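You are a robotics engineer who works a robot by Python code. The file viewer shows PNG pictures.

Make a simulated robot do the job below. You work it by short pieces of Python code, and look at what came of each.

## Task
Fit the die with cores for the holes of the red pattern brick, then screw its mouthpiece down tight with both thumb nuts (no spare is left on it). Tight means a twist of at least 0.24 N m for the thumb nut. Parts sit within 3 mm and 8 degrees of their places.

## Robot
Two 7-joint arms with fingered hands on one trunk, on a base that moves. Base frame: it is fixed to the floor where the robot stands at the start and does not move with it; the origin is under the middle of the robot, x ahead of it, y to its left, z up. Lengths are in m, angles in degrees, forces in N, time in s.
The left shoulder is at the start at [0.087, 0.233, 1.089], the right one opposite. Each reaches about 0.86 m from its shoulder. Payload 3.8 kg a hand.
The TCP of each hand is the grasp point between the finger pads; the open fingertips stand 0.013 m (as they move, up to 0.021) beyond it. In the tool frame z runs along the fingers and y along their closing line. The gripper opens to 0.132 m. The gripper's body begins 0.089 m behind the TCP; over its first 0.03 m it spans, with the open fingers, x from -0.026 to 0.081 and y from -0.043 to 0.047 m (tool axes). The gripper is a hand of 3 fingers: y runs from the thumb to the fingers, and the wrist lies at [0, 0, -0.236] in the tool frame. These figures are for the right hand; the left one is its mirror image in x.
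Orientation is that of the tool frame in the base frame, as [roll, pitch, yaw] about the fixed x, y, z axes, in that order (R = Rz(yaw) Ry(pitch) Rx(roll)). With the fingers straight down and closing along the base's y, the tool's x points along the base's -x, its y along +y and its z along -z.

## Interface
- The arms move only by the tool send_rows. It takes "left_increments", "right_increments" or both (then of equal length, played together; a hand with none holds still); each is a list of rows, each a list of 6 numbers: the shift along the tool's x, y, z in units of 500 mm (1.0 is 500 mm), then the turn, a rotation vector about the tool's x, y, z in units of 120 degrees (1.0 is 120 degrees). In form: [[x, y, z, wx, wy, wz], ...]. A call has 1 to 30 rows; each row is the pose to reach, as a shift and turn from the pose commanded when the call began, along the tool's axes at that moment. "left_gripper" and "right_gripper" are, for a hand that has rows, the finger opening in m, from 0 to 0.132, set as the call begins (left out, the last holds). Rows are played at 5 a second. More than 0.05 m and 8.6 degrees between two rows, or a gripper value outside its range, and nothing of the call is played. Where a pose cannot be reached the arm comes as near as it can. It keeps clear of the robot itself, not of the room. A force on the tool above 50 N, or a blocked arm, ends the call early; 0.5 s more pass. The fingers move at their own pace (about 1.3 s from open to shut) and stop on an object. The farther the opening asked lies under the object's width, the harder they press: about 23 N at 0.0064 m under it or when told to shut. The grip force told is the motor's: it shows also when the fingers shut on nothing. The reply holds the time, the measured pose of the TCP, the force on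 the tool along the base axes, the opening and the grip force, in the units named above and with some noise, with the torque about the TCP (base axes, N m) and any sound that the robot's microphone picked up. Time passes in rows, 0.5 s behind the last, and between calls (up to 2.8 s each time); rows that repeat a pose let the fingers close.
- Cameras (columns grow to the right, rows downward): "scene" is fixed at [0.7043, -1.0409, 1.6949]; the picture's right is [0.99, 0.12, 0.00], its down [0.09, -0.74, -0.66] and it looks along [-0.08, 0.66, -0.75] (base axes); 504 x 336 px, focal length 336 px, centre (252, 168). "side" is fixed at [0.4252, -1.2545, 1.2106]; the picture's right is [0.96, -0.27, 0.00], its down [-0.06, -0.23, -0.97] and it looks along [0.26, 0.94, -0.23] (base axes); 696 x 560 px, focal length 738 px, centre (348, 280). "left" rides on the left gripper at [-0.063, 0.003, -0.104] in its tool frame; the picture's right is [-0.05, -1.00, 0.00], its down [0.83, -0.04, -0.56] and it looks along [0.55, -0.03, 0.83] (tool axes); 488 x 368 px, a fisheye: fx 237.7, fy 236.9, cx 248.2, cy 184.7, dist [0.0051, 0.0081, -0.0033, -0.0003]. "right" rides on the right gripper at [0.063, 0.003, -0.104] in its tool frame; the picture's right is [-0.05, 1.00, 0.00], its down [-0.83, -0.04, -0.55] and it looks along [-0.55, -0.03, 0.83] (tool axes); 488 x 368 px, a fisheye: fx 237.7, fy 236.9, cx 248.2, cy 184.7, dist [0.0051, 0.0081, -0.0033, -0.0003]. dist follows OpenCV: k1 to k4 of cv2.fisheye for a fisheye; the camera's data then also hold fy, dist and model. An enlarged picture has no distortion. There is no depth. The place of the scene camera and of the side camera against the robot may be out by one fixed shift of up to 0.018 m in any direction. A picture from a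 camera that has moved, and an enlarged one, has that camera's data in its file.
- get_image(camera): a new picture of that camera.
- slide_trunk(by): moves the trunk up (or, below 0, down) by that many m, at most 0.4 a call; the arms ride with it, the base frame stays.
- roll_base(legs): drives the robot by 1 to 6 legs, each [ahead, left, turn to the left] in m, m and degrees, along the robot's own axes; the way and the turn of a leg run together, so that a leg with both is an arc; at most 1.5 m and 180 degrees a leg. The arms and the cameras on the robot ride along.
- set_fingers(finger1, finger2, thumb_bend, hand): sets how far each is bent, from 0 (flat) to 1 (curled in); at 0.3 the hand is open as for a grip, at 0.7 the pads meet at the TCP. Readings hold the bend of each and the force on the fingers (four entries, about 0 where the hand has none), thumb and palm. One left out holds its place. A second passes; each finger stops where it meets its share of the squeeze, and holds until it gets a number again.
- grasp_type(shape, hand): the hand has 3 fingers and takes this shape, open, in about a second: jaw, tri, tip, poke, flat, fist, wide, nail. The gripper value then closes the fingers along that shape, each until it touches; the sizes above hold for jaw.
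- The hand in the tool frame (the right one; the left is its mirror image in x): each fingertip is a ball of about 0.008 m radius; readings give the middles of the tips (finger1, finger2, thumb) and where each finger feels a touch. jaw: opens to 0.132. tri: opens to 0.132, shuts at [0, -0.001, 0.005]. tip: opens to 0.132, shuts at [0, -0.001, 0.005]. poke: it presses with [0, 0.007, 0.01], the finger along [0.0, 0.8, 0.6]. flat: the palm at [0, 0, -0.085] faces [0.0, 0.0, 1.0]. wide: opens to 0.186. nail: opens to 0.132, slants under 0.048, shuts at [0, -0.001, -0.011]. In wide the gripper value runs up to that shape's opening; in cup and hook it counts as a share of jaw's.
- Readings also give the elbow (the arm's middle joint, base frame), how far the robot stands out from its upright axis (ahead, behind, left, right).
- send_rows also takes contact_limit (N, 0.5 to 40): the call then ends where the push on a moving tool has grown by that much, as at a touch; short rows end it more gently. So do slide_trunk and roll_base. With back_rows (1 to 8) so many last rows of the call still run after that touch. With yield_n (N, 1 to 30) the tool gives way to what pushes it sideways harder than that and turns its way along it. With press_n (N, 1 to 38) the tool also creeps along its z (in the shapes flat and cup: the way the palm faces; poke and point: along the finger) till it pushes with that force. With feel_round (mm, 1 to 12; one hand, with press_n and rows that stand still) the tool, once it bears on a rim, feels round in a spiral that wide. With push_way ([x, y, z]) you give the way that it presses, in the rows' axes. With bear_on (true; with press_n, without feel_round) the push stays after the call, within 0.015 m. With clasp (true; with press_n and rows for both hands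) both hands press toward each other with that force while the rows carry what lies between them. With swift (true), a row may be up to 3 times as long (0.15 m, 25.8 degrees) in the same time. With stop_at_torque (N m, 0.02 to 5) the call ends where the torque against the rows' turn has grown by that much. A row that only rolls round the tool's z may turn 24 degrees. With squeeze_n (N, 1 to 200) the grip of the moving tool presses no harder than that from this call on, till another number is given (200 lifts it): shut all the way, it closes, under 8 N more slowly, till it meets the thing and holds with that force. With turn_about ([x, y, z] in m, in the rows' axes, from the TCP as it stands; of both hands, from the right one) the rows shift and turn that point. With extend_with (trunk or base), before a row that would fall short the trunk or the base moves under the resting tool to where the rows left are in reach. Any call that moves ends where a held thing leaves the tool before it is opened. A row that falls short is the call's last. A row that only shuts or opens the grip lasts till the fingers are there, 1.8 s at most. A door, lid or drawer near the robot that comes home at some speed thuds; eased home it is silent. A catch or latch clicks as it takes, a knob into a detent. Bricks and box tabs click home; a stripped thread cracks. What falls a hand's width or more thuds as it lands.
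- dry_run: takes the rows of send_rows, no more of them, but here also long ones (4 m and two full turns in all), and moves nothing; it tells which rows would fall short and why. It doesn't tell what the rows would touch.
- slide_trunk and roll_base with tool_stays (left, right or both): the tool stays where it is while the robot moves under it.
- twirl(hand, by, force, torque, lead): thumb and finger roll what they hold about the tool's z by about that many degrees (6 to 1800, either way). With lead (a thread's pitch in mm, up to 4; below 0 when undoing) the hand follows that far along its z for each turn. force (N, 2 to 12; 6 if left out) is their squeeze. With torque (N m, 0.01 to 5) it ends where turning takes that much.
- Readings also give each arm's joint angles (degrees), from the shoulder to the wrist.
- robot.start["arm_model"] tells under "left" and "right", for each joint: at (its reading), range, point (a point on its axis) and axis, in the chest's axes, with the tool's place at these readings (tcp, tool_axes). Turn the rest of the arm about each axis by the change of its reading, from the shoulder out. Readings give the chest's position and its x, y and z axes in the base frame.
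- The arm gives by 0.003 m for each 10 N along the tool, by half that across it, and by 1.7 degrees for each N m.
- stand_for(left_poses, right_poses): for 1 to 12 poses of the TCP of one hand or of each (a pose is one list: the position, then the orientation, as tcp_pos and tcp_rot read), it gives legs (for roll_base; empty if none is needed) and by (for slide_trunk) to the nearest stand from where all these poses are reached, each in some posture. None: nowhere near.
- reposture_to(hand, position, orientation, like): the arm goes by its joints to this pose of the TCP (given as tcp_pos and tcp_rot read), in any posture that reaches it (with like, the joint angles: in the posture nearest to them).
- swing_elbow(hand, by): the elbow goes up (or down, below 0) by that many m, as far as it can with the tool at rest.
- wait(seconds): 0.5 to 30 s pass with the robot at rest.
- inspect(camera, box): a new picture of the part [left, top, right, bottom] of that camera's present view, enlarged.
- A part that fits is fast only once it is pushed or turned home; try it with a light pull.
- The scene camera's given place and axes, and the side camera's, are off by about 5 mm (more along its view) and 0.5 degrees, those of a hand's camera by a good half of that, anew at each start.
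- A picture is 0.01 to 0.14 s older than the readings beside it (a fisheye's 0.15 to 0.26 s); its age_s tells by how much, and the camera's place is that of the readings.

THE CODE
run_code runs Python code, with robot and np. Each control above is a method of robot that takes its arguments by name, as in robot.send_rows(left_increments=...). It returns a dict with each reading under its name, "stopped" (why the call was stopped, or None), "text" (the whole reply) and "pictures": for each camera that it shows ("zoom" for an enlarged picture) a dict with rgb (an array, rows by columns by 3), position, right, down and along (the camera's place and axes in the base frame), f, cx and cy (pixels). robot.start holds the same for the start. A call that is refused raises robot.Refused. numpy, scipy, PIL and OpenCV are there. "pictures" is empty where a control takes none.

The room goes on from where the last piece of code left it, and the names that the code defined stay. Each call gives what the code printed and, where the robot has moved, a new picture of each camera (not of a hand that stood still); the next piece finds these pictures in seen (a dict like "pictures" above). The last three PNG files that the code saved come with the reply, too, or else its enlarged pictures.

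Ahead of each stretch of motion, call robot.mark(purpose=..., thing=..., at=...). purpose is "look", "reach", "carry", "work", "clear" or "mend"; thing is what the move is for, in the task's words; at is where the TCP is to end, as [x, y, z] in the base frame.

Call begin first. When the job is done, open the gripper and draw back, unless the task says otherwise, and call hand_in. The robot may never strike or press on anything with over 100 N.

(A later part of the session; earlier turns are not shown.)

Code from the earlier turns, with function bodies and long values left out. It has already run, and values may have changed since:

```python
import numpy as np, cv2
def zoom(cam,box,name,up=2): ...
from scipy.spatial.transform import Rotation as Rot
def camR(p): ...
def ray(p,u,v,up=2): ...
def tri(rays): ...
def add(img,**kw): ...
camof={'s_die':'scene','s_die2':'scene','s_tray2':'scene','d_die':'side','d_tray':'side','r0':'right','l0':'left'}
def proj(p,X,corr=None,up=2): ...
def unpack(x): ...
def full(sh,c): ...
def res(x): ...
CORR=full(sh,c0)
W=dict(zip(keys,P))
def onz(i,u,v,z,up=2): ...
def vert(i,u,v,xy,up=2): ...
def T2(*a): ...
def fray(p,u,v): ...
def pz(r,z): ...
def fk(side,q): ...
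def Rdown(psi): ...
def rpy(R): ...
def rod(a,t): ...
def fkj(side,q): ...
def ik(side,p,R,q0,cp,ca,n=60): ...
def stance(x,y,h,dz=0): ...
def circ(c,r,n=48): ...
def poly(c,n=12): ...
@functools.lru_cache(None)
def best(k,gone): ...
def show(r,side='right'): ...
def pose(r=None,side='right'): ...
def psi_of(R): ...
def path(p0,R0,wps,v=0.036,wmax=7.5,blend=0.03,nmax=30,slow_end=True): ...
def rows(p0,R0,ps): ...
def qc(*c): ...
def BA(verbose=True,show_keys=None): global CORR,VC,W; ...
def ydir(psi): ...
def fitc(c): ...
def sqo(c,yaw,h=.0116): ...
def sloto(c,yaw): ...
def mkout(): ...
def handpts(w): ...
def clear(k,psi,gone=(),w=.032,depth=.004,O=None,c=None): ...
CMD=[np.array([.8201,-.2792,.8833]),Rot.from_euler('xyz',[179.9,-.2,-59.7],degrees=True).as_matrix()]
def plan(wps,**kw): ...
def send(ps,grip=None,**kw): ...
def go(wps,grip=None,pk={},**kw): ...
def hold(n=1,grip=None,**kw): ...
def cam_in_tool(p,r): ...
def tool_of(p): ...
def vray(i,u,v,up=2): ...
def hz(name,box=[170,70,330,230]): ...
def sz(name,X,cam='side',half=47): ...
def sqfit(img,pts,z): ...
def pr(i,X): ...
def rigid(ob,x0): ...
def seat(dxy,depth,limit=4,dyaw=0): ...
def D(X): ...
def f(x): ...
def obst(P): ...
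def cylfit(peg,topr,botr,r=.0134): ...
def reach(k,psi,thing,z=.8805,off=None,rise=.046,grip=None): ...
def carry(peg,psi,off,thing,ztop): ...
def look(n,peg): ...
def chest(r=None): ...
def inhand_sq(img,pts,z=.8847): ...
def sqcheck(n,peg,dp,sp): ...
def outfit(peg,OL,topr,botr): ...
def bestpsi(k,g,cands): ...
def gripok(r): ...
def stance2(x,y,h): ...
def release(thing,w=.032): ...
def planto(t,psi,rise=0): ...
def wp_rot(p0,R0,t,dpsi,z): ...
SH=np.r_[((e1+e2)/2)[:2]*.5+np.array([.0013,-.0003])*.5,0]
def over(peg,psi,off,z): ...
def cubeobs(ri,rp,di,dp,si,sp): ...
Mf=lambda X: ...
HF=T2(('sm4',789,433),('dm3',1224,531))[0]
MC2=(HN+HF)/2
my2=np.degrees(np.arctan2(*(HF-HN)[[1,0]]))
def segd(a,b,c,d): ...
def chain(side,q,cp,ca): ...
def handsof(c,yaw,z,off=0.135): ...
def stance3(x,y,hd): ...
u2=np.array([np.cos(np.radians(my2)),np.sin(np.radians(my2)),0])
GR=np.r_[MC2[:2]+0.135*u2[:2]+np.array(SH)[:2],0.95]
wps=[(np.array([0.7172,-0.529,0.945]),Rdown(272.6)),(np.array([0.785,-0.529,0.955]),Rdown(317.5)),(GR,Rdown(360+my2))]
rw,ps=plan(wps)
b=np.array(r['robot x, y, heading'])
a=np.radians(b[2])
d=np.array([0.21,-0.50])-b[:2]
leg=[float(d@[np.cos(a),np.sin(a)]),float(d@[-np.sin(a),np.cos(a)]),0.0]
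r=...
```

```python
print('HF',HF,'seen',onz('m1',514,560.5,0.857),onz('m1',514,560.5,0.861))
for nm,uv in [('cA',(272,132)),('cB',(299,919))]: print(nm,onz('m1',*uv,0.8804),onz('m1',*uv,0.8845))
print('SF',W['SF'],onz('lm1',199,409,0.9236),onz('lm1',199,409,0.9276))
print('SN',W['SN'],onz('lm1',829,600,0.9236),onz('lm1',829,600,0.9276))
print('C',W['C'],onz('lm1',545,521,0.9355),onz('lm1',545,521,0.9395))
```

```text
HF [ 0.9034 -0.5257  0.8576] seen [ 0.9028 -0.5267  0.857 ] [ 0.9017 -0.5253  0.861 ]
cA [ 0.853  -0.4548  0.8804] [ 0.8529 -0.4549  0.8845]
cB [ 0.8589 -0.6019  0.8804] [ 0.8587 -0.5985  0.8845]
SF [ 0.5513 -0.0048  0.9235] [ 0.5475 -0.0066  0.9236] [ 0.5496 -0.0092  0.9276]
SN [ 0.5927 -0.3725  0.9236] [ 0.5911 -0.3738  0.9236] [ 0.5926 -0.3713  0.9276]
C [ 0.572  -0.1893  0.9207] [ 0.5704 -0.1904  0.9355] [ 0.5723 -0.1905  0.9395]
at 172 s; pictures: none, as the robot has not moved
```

```python
SH=np.array([-0.001,-0.001,0])
CMD[:]=list(pose(None,'right'));CL=list(pose(None,'left'))
def stretch(p0,R0,ps,n):
    allp=[(p0,R0)]+list(ps);m=len(ps);out=[]
    for i in range(1,n+1):
        s=i/n*m;k=min(int(s),m-1);f=s-k
        rv=Rot.from_matrix(allp[k+1][1]@allp[k][1].T).as_rotvec()
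        out.append((allp[k][0]+f*(allp[k+1][0]-allp[k][0]),Rot.from_rotvec(rv*f).as_matrix()@allp[k][1]))
    return out
def send2(pl,prr,gl=None,gr=None,dry=False,**kw):
    a=dict(left_increments=rows(CL[0],CL[1],pl),right_increments=rows(CMD[0],CMD[1],prr))
    if dry:
        print(robot.dry_run(**a)['text']);return
    if gl is not None:kw['left_gripper']=gl
    if gr is not None:kw['right_gripper']=gr
    r=robot.send_rows(**a,**kw)
    for side,C,ps in(('left',CL,pl),('right',CMD,prr)):
        show(r,side);p,R=pose(r,side)
        if r['stopped'] or any(k in kw for k in('press_n','yield_n')):C[:]=[p,R]
        else:
            C[:]=[np.array(ps[-1][0],float),ps[-1][1]]
            print('   err mm',np.round((p-C[0])*1000,1),'deg',np.round(np.degrees(Rot.from_matrix(R@C[1].T).as_rotvec()),2))
        print('   mean',r.get(side+'_mean force'),'touch',r.get(side+'_touch'),'elbow',r[side+'_elbow'])
    return r
MCr=MC2+SH
(Lp,LR),(Rp,RR)=handsof(MCr,my2,0.908)
pl=path(CL[0],CL[1],[(np.r_[Lp[:2],0.975],LR),(Lp,LR)],v=0.04,blend=0.04)
pr_=stretch(CMD[0],CMD[1],[(Rp,RR)],len(pl))
print(np.round([np.r_[p,psi_of(R)] for p,R in pl],3))
send2(pl,pr_,dry=True)
```

```text
[[  0.642  -0.229   1.107 113.662]
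 [  0.637  -0.25    1.098 118.436]
 [  0.631  -0.282   1.084 125.519]
 [  0.625  -0.314   1.071 132.462]
 [  0.619  -0.345   1.057 139.406]
 [  0.613  -0.377   1.044 146.35 ]
 [  0.607  -0.408   1.031 153.294]
 [  0.601  -0.44    1.017 160.426]
 [  0.595  -0.472   1.004 167.369]
 [  0.589  -0.503   0.99  174.313]
 [  0.585  -0.529   0.972 179.861]
 [  0.583  -0.539   0.942 182.224]
 [  0.582  -0.54    0.916 182.289]
 [  0.582  -0.54    0.908 182.289]]
every row is in reach
left fingertips at the last pose, as now bent (base frame): [[0.507, -0.531, 0.902], [0.508, -0.555, 0.902], [0.657, -0.537, 0.903]]
right fingertips at the last pose, as now bent (base frame): [[0.926, -0.514, 0.902], [0.926, -0.538, 0.902], [0.776, -0.532, 0.903]]
at 172 s; pictures: scene, side
```

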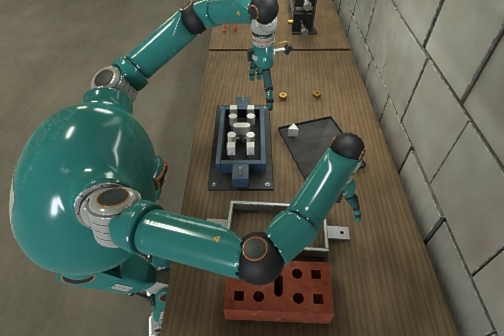

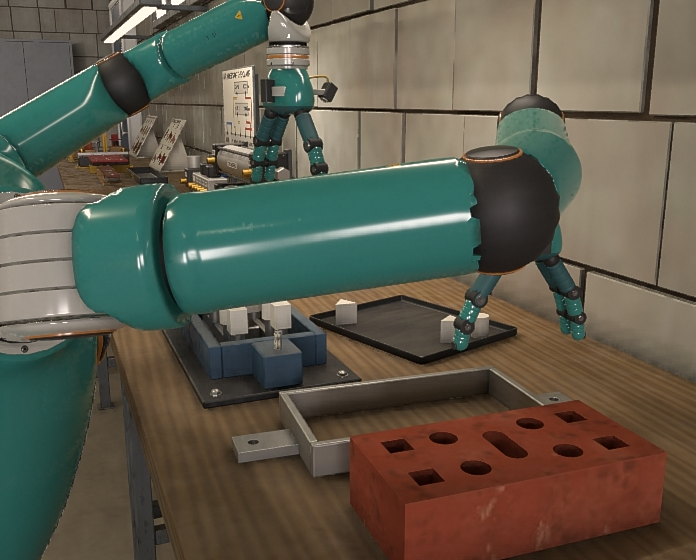

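```python
robot.mark(purpose='reach',thing='mouthpiece',at=[float(Lp[0]),float(Lp[1]),0.881])
r=send2(pl+[pl[-1]],pr_+[pr_[-1]],0.027,0.027)
hz('m2',[170,70,350,250])
zoom('left',[140,70,320,250],'lm2');camof['lm2']='left'
zoom('side',[220,330,600,500],'dm5');camof['dm5']='side'
```

```text
t 175.3 stop: None | pos [0.5826, -0.5396, 0.9069] rot [179.9, 0.2, -87.7] F [0.0, 0.3, 0.2] T [0.01, -0.01, 0.01] w 0.0264 gf 0.2
   tips [[-0.0121, 0.0209, 0.0044], [0.012, 0.0211, 0.0052], [-0.0002, -0.0215, 0.0046]] ff [0.0, 0.0, 0.1, 0.1, 0.0, 0.0] q [141.1, 13.4, -89.5, 90.0, -66.3, 73.6, 81.6] base [0.2114, -0.4954, 22.0] chest [0.2447, -0.4859, 1.0853]
    ["left joints allow a turn about the tool's z of: [250.0, -110.0]", "right joints allow a turn about the tool's z of: [290.0, -50.0]"]
   err mm [ 0.2 -0.1 -1.1] deg [0.2  0.11 0.01]
   mean None touch None elbow [0.4997, -0.2646, 1.2151]
t 175.3 stop: None | pos [0.8521, -0.5308, 0.907] rot [-179.9, 0.1, 92.4] F [-0.3, 0.1, 0.6] T [0.0, -0.02, 0.0] w 0.0272 gf 0.0
   tips [[0.011, 0.0207, 0.0054], [-0.012, 0.0208, 0.0051], [-0.0002, -0.0232, 0.0043]] ff [0.1, 0.0, 0.0, 0.0, 0.1, 0.1] q [103.9, 67.7, -66.0, 83.6, -86.3, 95.0, -120.5] base [0.2114, -0.4954, 22.0] chest [0.2447, -0.4859, 1.0853]
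    ["left joints allow a turn about the tool's z of: [250.0, -110.0]", "right joints allow a turn about the tool's z of: [290.0, -50.0]"]
   err mm [-0.1 -2.  -1. ] deg [-0.1   0.1   0.11]
   mean None touch None elbow [0.6888, -0.7798, 1.1187]
m2 {'f': 561.4, 'cx': 208.4, 'cy': 317.1, 'rgb': (488, 488, 3)}
lm2 {'f': 559.0, 'cx': 298.3, 'cy': 317.5, 'rgb': (488, 488, 3)}
dm5 {'f': 1351.6, 'cx': 234.4, 'cy': 47.2, 'rgb': (560, 696, 3)}
at 175 s; pictures: scene, right, left, side, m2.png, lm2.png, dm5.png
```

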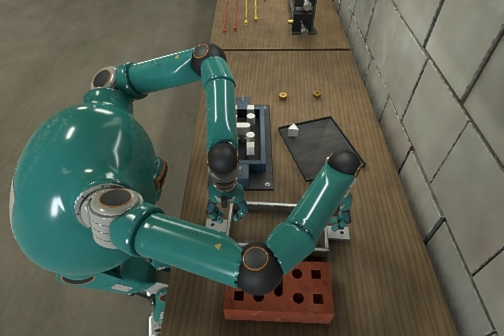

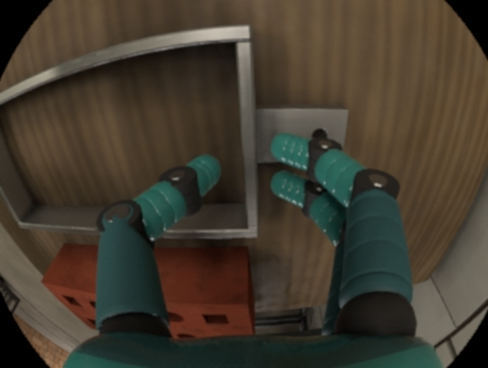

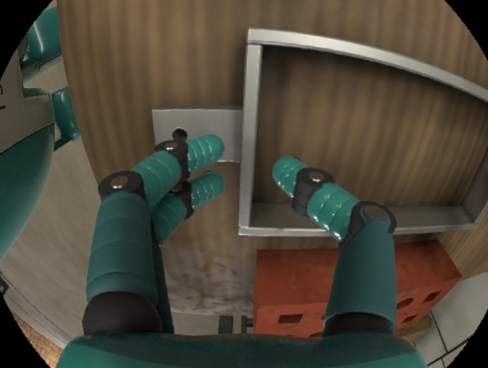

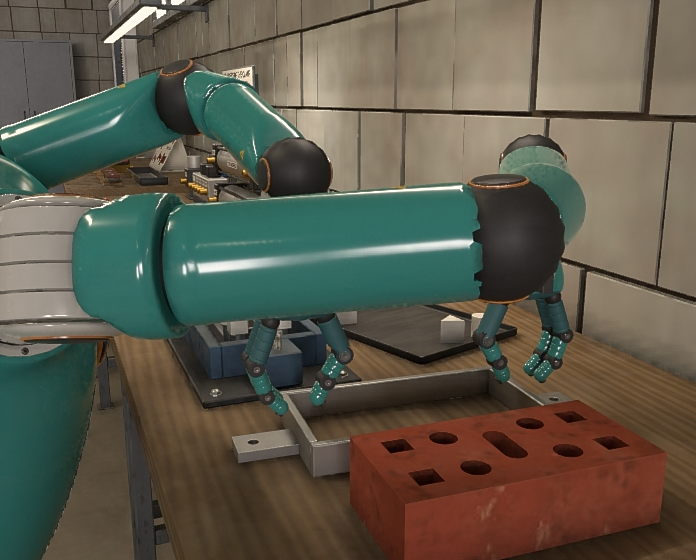

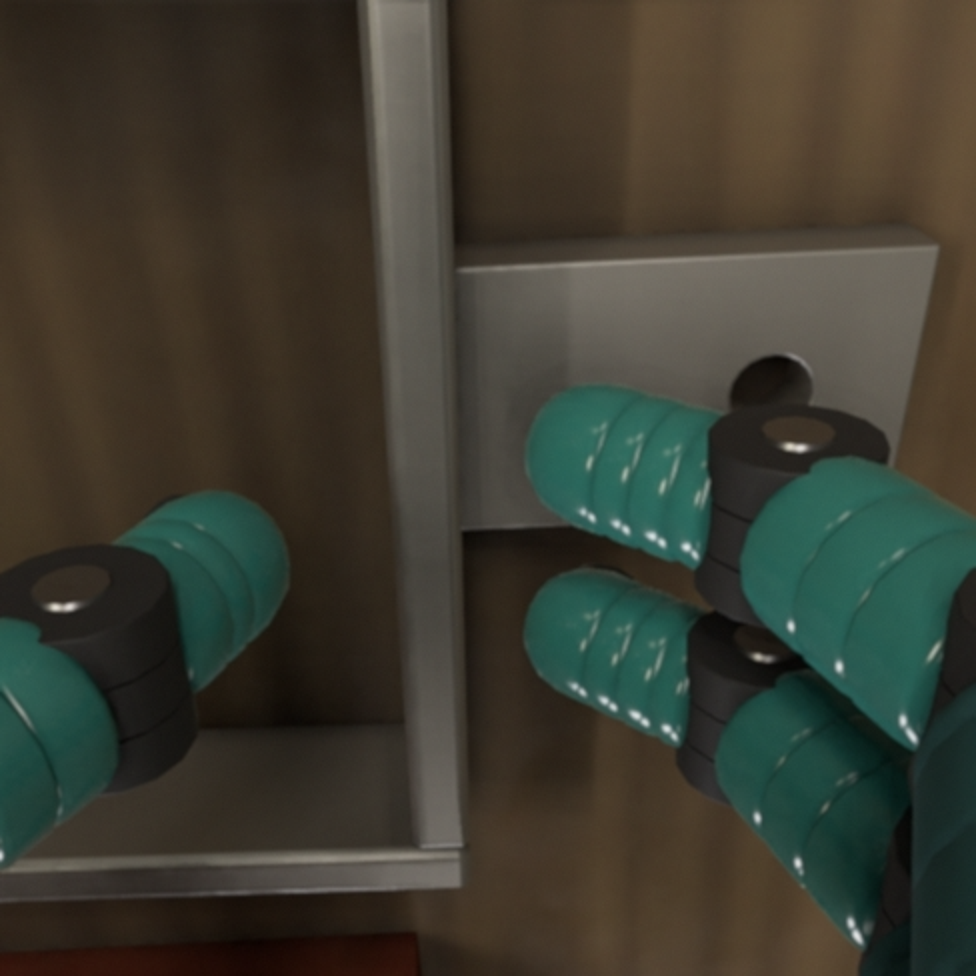

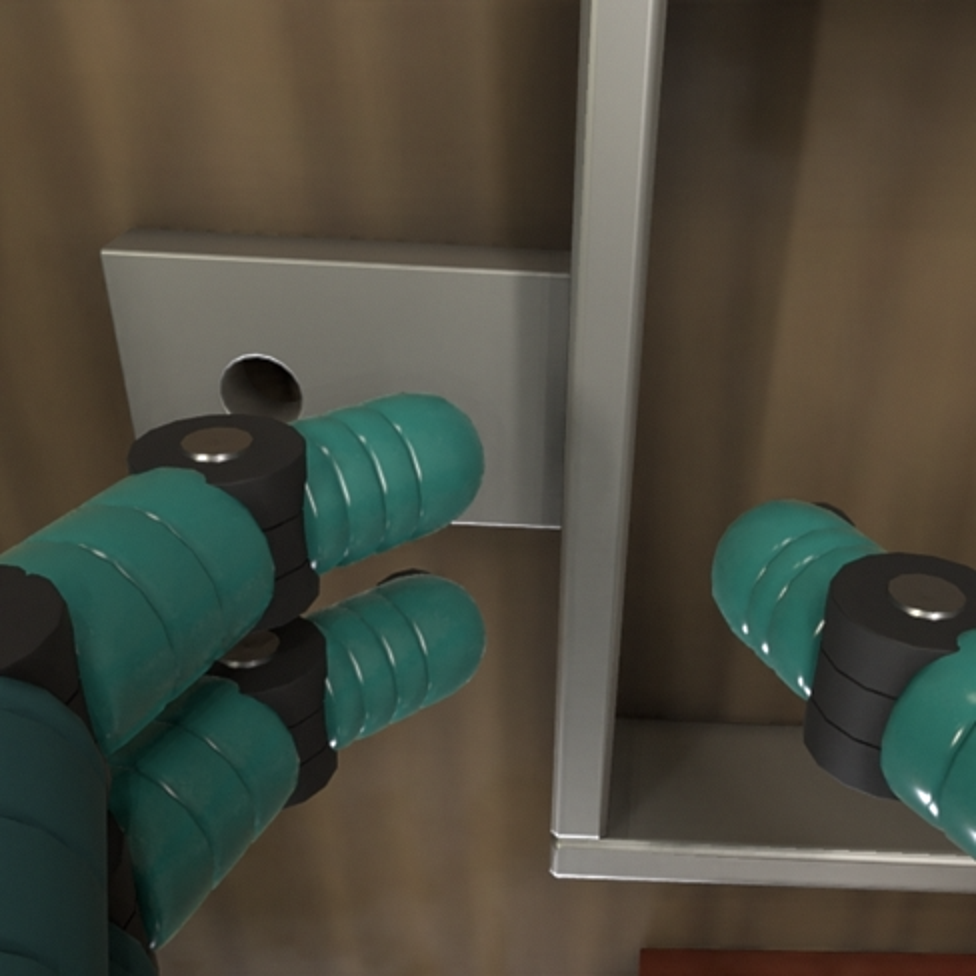

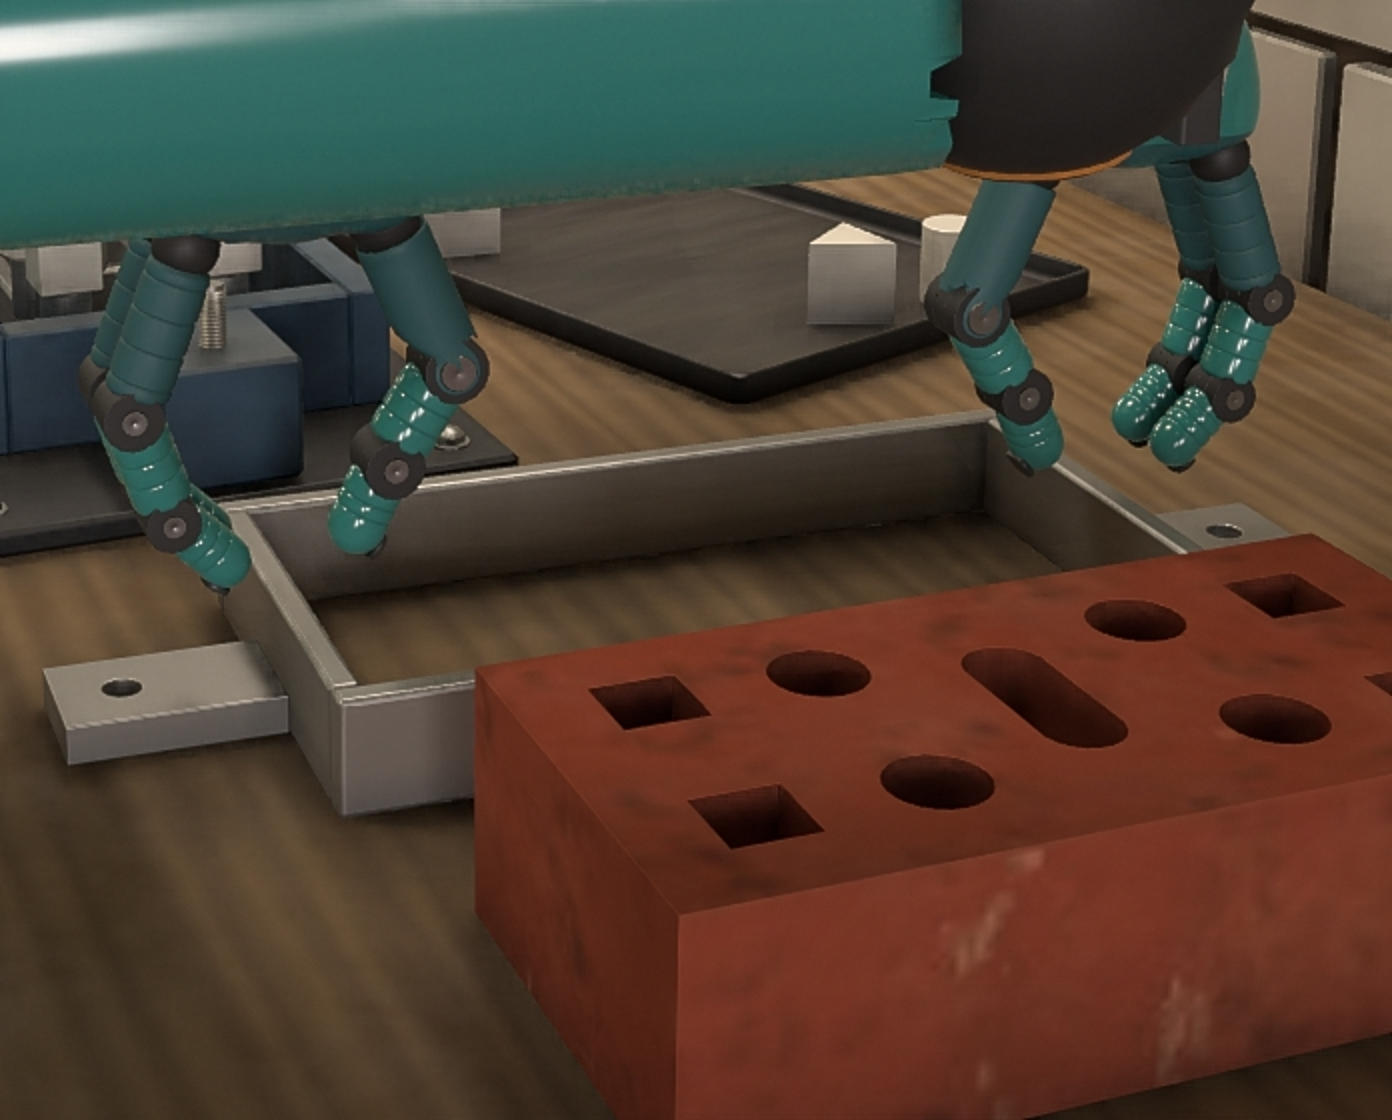

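```python
Lg=np.r_[Lp[:2]-0.0005*u2[:2],0.8797];Rg=np.r_[Rp[:2]+0.0015*u2[:2],0.8797]
def lin(C,p,R,n):
    return stretch(C[0],C[1],[(p,R)],n)
r=send2(lin(CL,Lg,LR,4),lin(CMD,Rg,RR,4),contact_limit=8)
if not r['stopped']:
    r=send2([tuple(CL)]*6,[tuple(CMD)]*6,0.0,0.0)
hz('m3',[170,70,350,250])
zoom('left',[140,70,320,250],'lm3');camof['lm3']='left'
zoom('side',[220,330,600,500],'dm6');camof['dm6']='side'
```

```text
t 176.9 stop: None | pos [0.5807, -0.5396, 0.8794] rot [179.9, 0.2, -87.8] F [-0.3, -0.4, 0.1] T [0.0, 0.0, 0.02] w 0.0264 gf 0.1
   tips [[-0.0121, 0.0209, 0.0044], [0.012, 0.0211, 0.0052], [-0.0002, -0.0215, 0.0046]] ff [0.1, 0.0, 0.1, 0.0, 0.1, 0.1] q [139.0, 12.1, -91.6, 90.7, -68.7, 71.0, 82.7] base [0.2114, -0.4954, 22.0] chest [0.2447, -0.4859, 1.0853]
    ["left joints allow a turn about the tool's z of: [250.0, -120.0]", "right joints allow a turn about the tool's z of: [290.0, -50.0]"]
   err mm [-1.2 -0.  -0.3] deg [ 0.2   0.11 -0.09]
   mean None touch None elbow [0.5077, -0.2644, 1.201]
t 176.9 stop: None | pos [0.8522, -0.5287, 0.8782] rot [-180.0, 0.1, 92.4] F [0.6, 0.3, 0.8] T [-0.01, 0.01, 0.01] w 0.0272 gf 0.2
   tips [[0.011, 0.0207, 0.0054], [-0.012, 0.0208, 0.0051], [-0.0002, -0.0232, 0.0043]] ff [0.0, 0.0, 0.1, 0.0, 0.0, 0.0] q [101.3, 67.0, -66.7, 83.9, -87.8, 92.1, -120.3] base [0.2114, -0.4954, 22.0] chest [0.2447, -0.4859, 1.0853]
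    ["left joints allow a turn about the tool's z of: [250.0, -120.0]", "right joints allow a turn about the tool's z of: [290.0, -50.0]"]
   err mm [-1.5 -0.  -1.5] deg [-0.1  -0.    0.11]
   mean None touch None elbow [0.6886, -0.7787, 1.1017]
t 179.2 stop: None | pos [0.5824, -0.5405, 0.8791] rot [179.8, 0.2, -87.8] F [0.1, 0.4, -0.3] T [0.0, 0.03, 0.02] w 0.0055 gf 23.1
   tips [[-0.012, 0.0081, 0.0055], [0.0117, 0.0079, 0.0051], [-0.0001, -0.0121, 0.0029]] ff [10.2, 10.1, 0.0, 0.0, 21.1, 0.1] q [139.0, 12.1, -91.7, 90.8, -68.8, 70.9, 82.8] base [0.2114, -0.4954, 22.0] chest [0.245, -0.4859, 1.0853]
    ["left joints allow a turn about the tool's z of: [250.0, -120.0]", "right joints allow a turn about the tool's z of: [290.0, -50.0]"]
   err mm [ 0.5 -0.9 -0.6] deg [ 0.19  0.21 -0.09]
   mean [-0.15, -0.02, 0.12] touch [[-0.0122, 0.0023, 0.0054], [0.0118, 0.0032, 0.0047], [-0.0004, -0.007, 0.0026]] elbow [0.5077, -0.2644, 1.201]
t 179.2 stop: None | pos [0.8522, -0.5287, 0.8778] rot [-180.0, 0.1, 92.5] F [-0.9, -0.8, -0.7] T [-0.03, -0.03, -0.02] w 0.0056 gf 23.1
   tips [[0.012, 0.0118, 0.0052], [-0.0117, 0.0101, 0.0052], [-0.0001, -0.01, 0.0044]] ff [9.6, 10.6, 0.1, 0.0, 20.3, 0.0] q [101.2, 67.1, -66.7, 84.0, -87.8, 92.0, -120.3] base [0.2114, -0.4954, 22.0] chest [0.245, -0.4859, 1.0853]
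    ["left joints allow a turn about the tool's z of: [250.0, -120.0]", "right joints allow a turn about the tool's z of: [290.0, -50.0]"]
   err mm [-1.5 -0.  -1.9] deg [-0.1  -0.    0.21]
   mean [0.06, 0.06, 0.0] touch [[0.0119, 0.0052, 0.0048], [-0.0125, 0.0058, 0.0053], [-0.0008, -0.0045, 0.003]] elbow [0.6866, -0.777, 1.1036]
m3 {'f': 561.4, 'cx': 208.4, 'cy': 317.1, 'rgb': (488, 488, 3)}
lm3 {'f': 559.0, 'cx': 298.3, 'cy': 317.5, 'rgb': (488, 488, 3)}
dm6 {'f': 1351.6, 'cx': 234.4, 'cy': 47.2, 'rgb': (560, 696, 3)}
at 179 s; pictures: scene, right, left, side, m3.png, lm3.png, dm6.png
```

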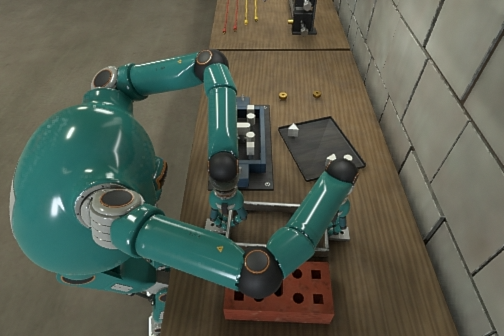

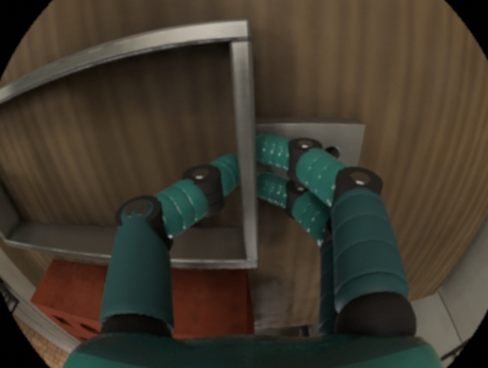

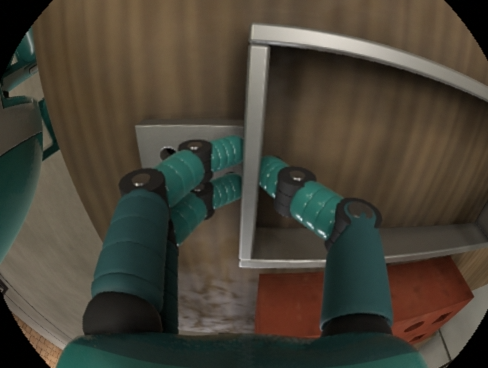

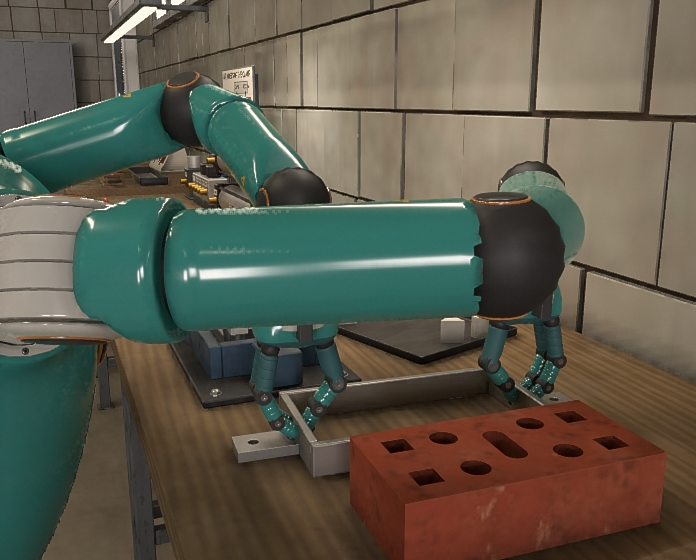

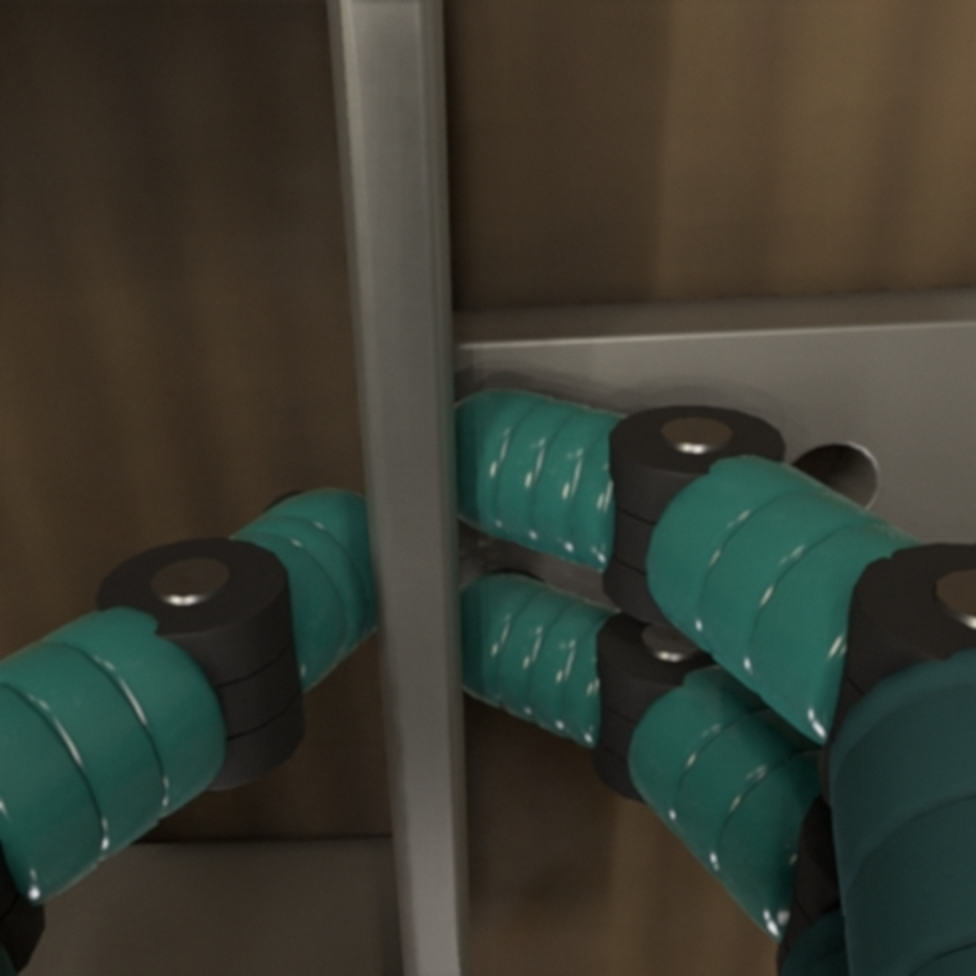

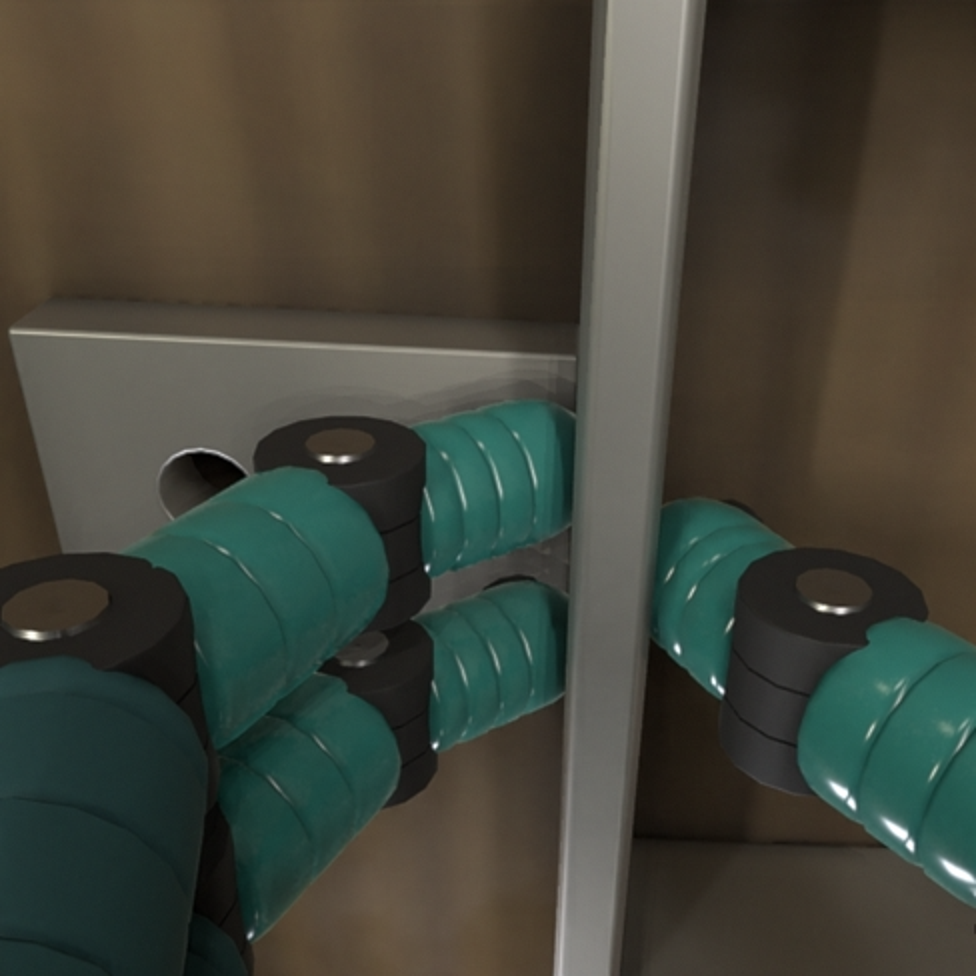

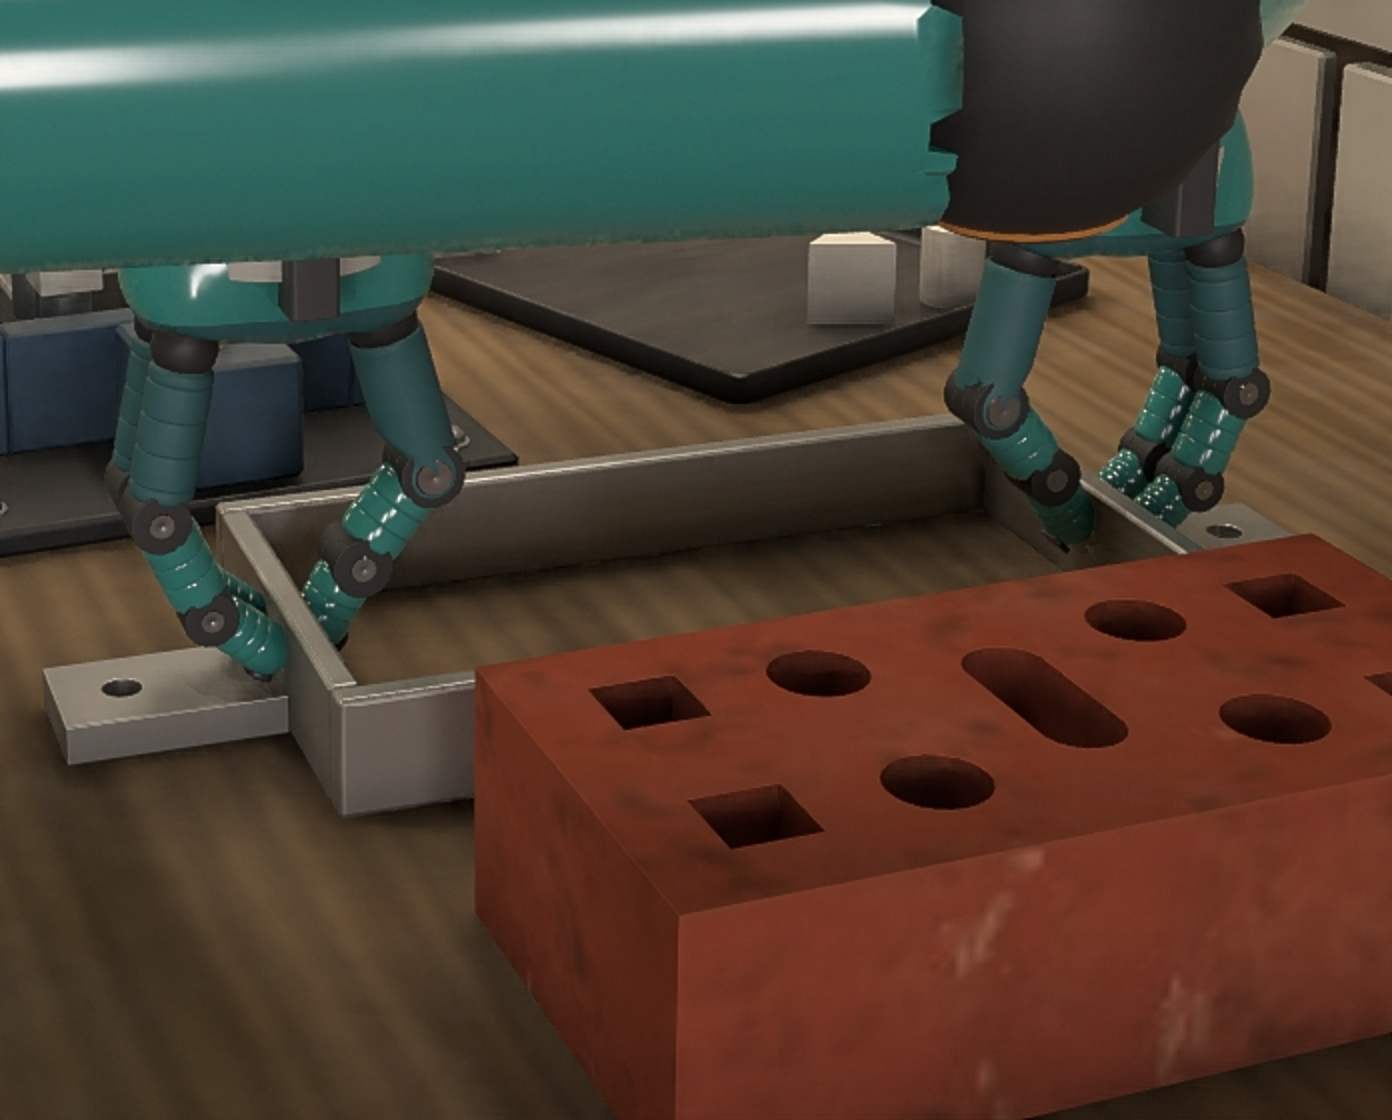

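```python
def Rz(a):return Rot.from_euler('z',a,degrees=True).as_matrix()
O0=(np.r_[MCr[:2],0.8505],Rz(my2))   # mouthpiece bottom centre, in readings
OB=[O0[0].copy(),O0[1].copy()]
GLc=(O0[1].T@(CL[0]-O0[0]),O0[1].T@CL[1]);GRc=(O0[1].T@(CMD[0]-O0[0]),O0[1].T@CMD[1])
pL,RL_=pose(None,'left');pR,RR_=pose(None,'right')
GLm=O0[1].T@(pL-O0[0]);GRm=O0[1].T@(pR-O0[0]);print(GLc[0],GRc[0],GLm,GRm)
def objrows(os_):
    return [(p+R@GLc[0],R@GLc[1]) for p,R in os_],[(p+R@GRc[0],R@GRc[1]) for p,R in os_]
def sendo(os_,**kw):
    r=send2(*objrows(os_),**kw)
    if r is not None and not r['stopped']:OB[:]=[np.array(os_[-1][0]),os_[-1][1]]
    return r
robot.mark(purpose='carry',thing='mouthpiece',at=[0.588,-0.324,0.933])
r=sendo([(O0[0]+[0,0,dz],O0[1]) for dz in (0.002,0.005,0.010,0.016,0.022,0.022,0.022)])
hz('m4',[170,70,350,250])
zoom('left',[140,70,320,250],'lm4');camof['lm4']='left'
zoom('side',[220,330,600,500],'dm7');camof['dm7']='side'
```

```text
[-0.1355 -0.      0.0292] [0.1365 0.     0.0292] [-0.1351 -0.001   0.0286] [0.135  0.0001 0.0273]
t 180.8 stop: None | pos [0.5821, -0.5401, 0.9016] rot [179.8, 0.2, -87.8] F [1.7, -0.2, -11.0] T [-0.04, 0.03, 0.0] w 0.0054 gf 23.2
   tips [[-0.0117, 0.0086, 0.0048], [0.0119, 0.0093, 0.0052], [-0.0001, -0.0121, 0.0029]] ff [9.0, 8.8, 0.0, 0.0, 19.9, 0.0] q [140.6, 13.2, -89.8, 90.5, -67.0, 73.1, 82.1] base [0.2114, -0.4954, 22.0] chest [0.2479, -0.4842, 1.0857]
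    ["left joints allow a turn about the tool's z of: [250.0, -110.0]", "right joints allow a turn about the tool's z of: [290.0, -50.0]"]
   err mm [ 0.2 -0.5 -0.1] deg [ 0.19  0.21 -0.09]
   mean [2.06, 0.3, -12.27] touch [[-0.0115, 0.0024, 0.0052], [0.0119, 0.0024, 0.005], [-0.0004, -0.005, 0.0026]] elbow [0.5069, -0.2619, 1.2144]
t 180.8 stop: None | pos [0.8538, -0.5304, 0.8999] rot [-179.8, 0.1, 92.4] F [-2.2, -0.2, -12.1] T [-0.03, 0.01, 0.02] w 0.0053 gf 22.9
   tips [[0.012, 0.0118, 0.0052], [-0.0117, 0.0101, 0.0052], [-0.0001, -0.01, 0.0044]] ff [8.5, 9.6, 0.0, 0.1, 20.2, 0.0] q [103.2, 67.4, -65.9, 83.4, -86.8, 94.6, -120.5] base [0.2114, -0.4954, 22.0] chest [0.2479, -0.4842, 1.0857]
    ["left joints allow a turn about the tool's z of: [250.0, -110.0]", "right joints allow a turn about the tool's z of: [290.0, -50.0]"]
   err mm [ 0.1 -1.7 -1.8] deg [-0.11  0.2   0.11]
   mean [-1.97, -0.13, -11.81] touch [[0.012, 0.0045, 0.0047], [-0.0114, 0.0049, 0.0051], [0.0004, -0.0035, 0.0037]] elbow [0.6827, -0.7764, 1.1121]
m4 {'f': 561.4, 'cx': 208.4, 'cy': 317.1, 'rgb': (488, 488, 3)}
lm4 {'f': 559.0, 'cx': 298.3, 'cy': 317.5, 'rgb': (488, 488, 3)}
dm7 {'f': 1351.6, 'cx': 234.4, 'cy': 47.2, 'rgb': (560, 696, 3)}
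at 181 s; pictures: scene, right, left, side, m4.png, lm4.png, dm7.png
```

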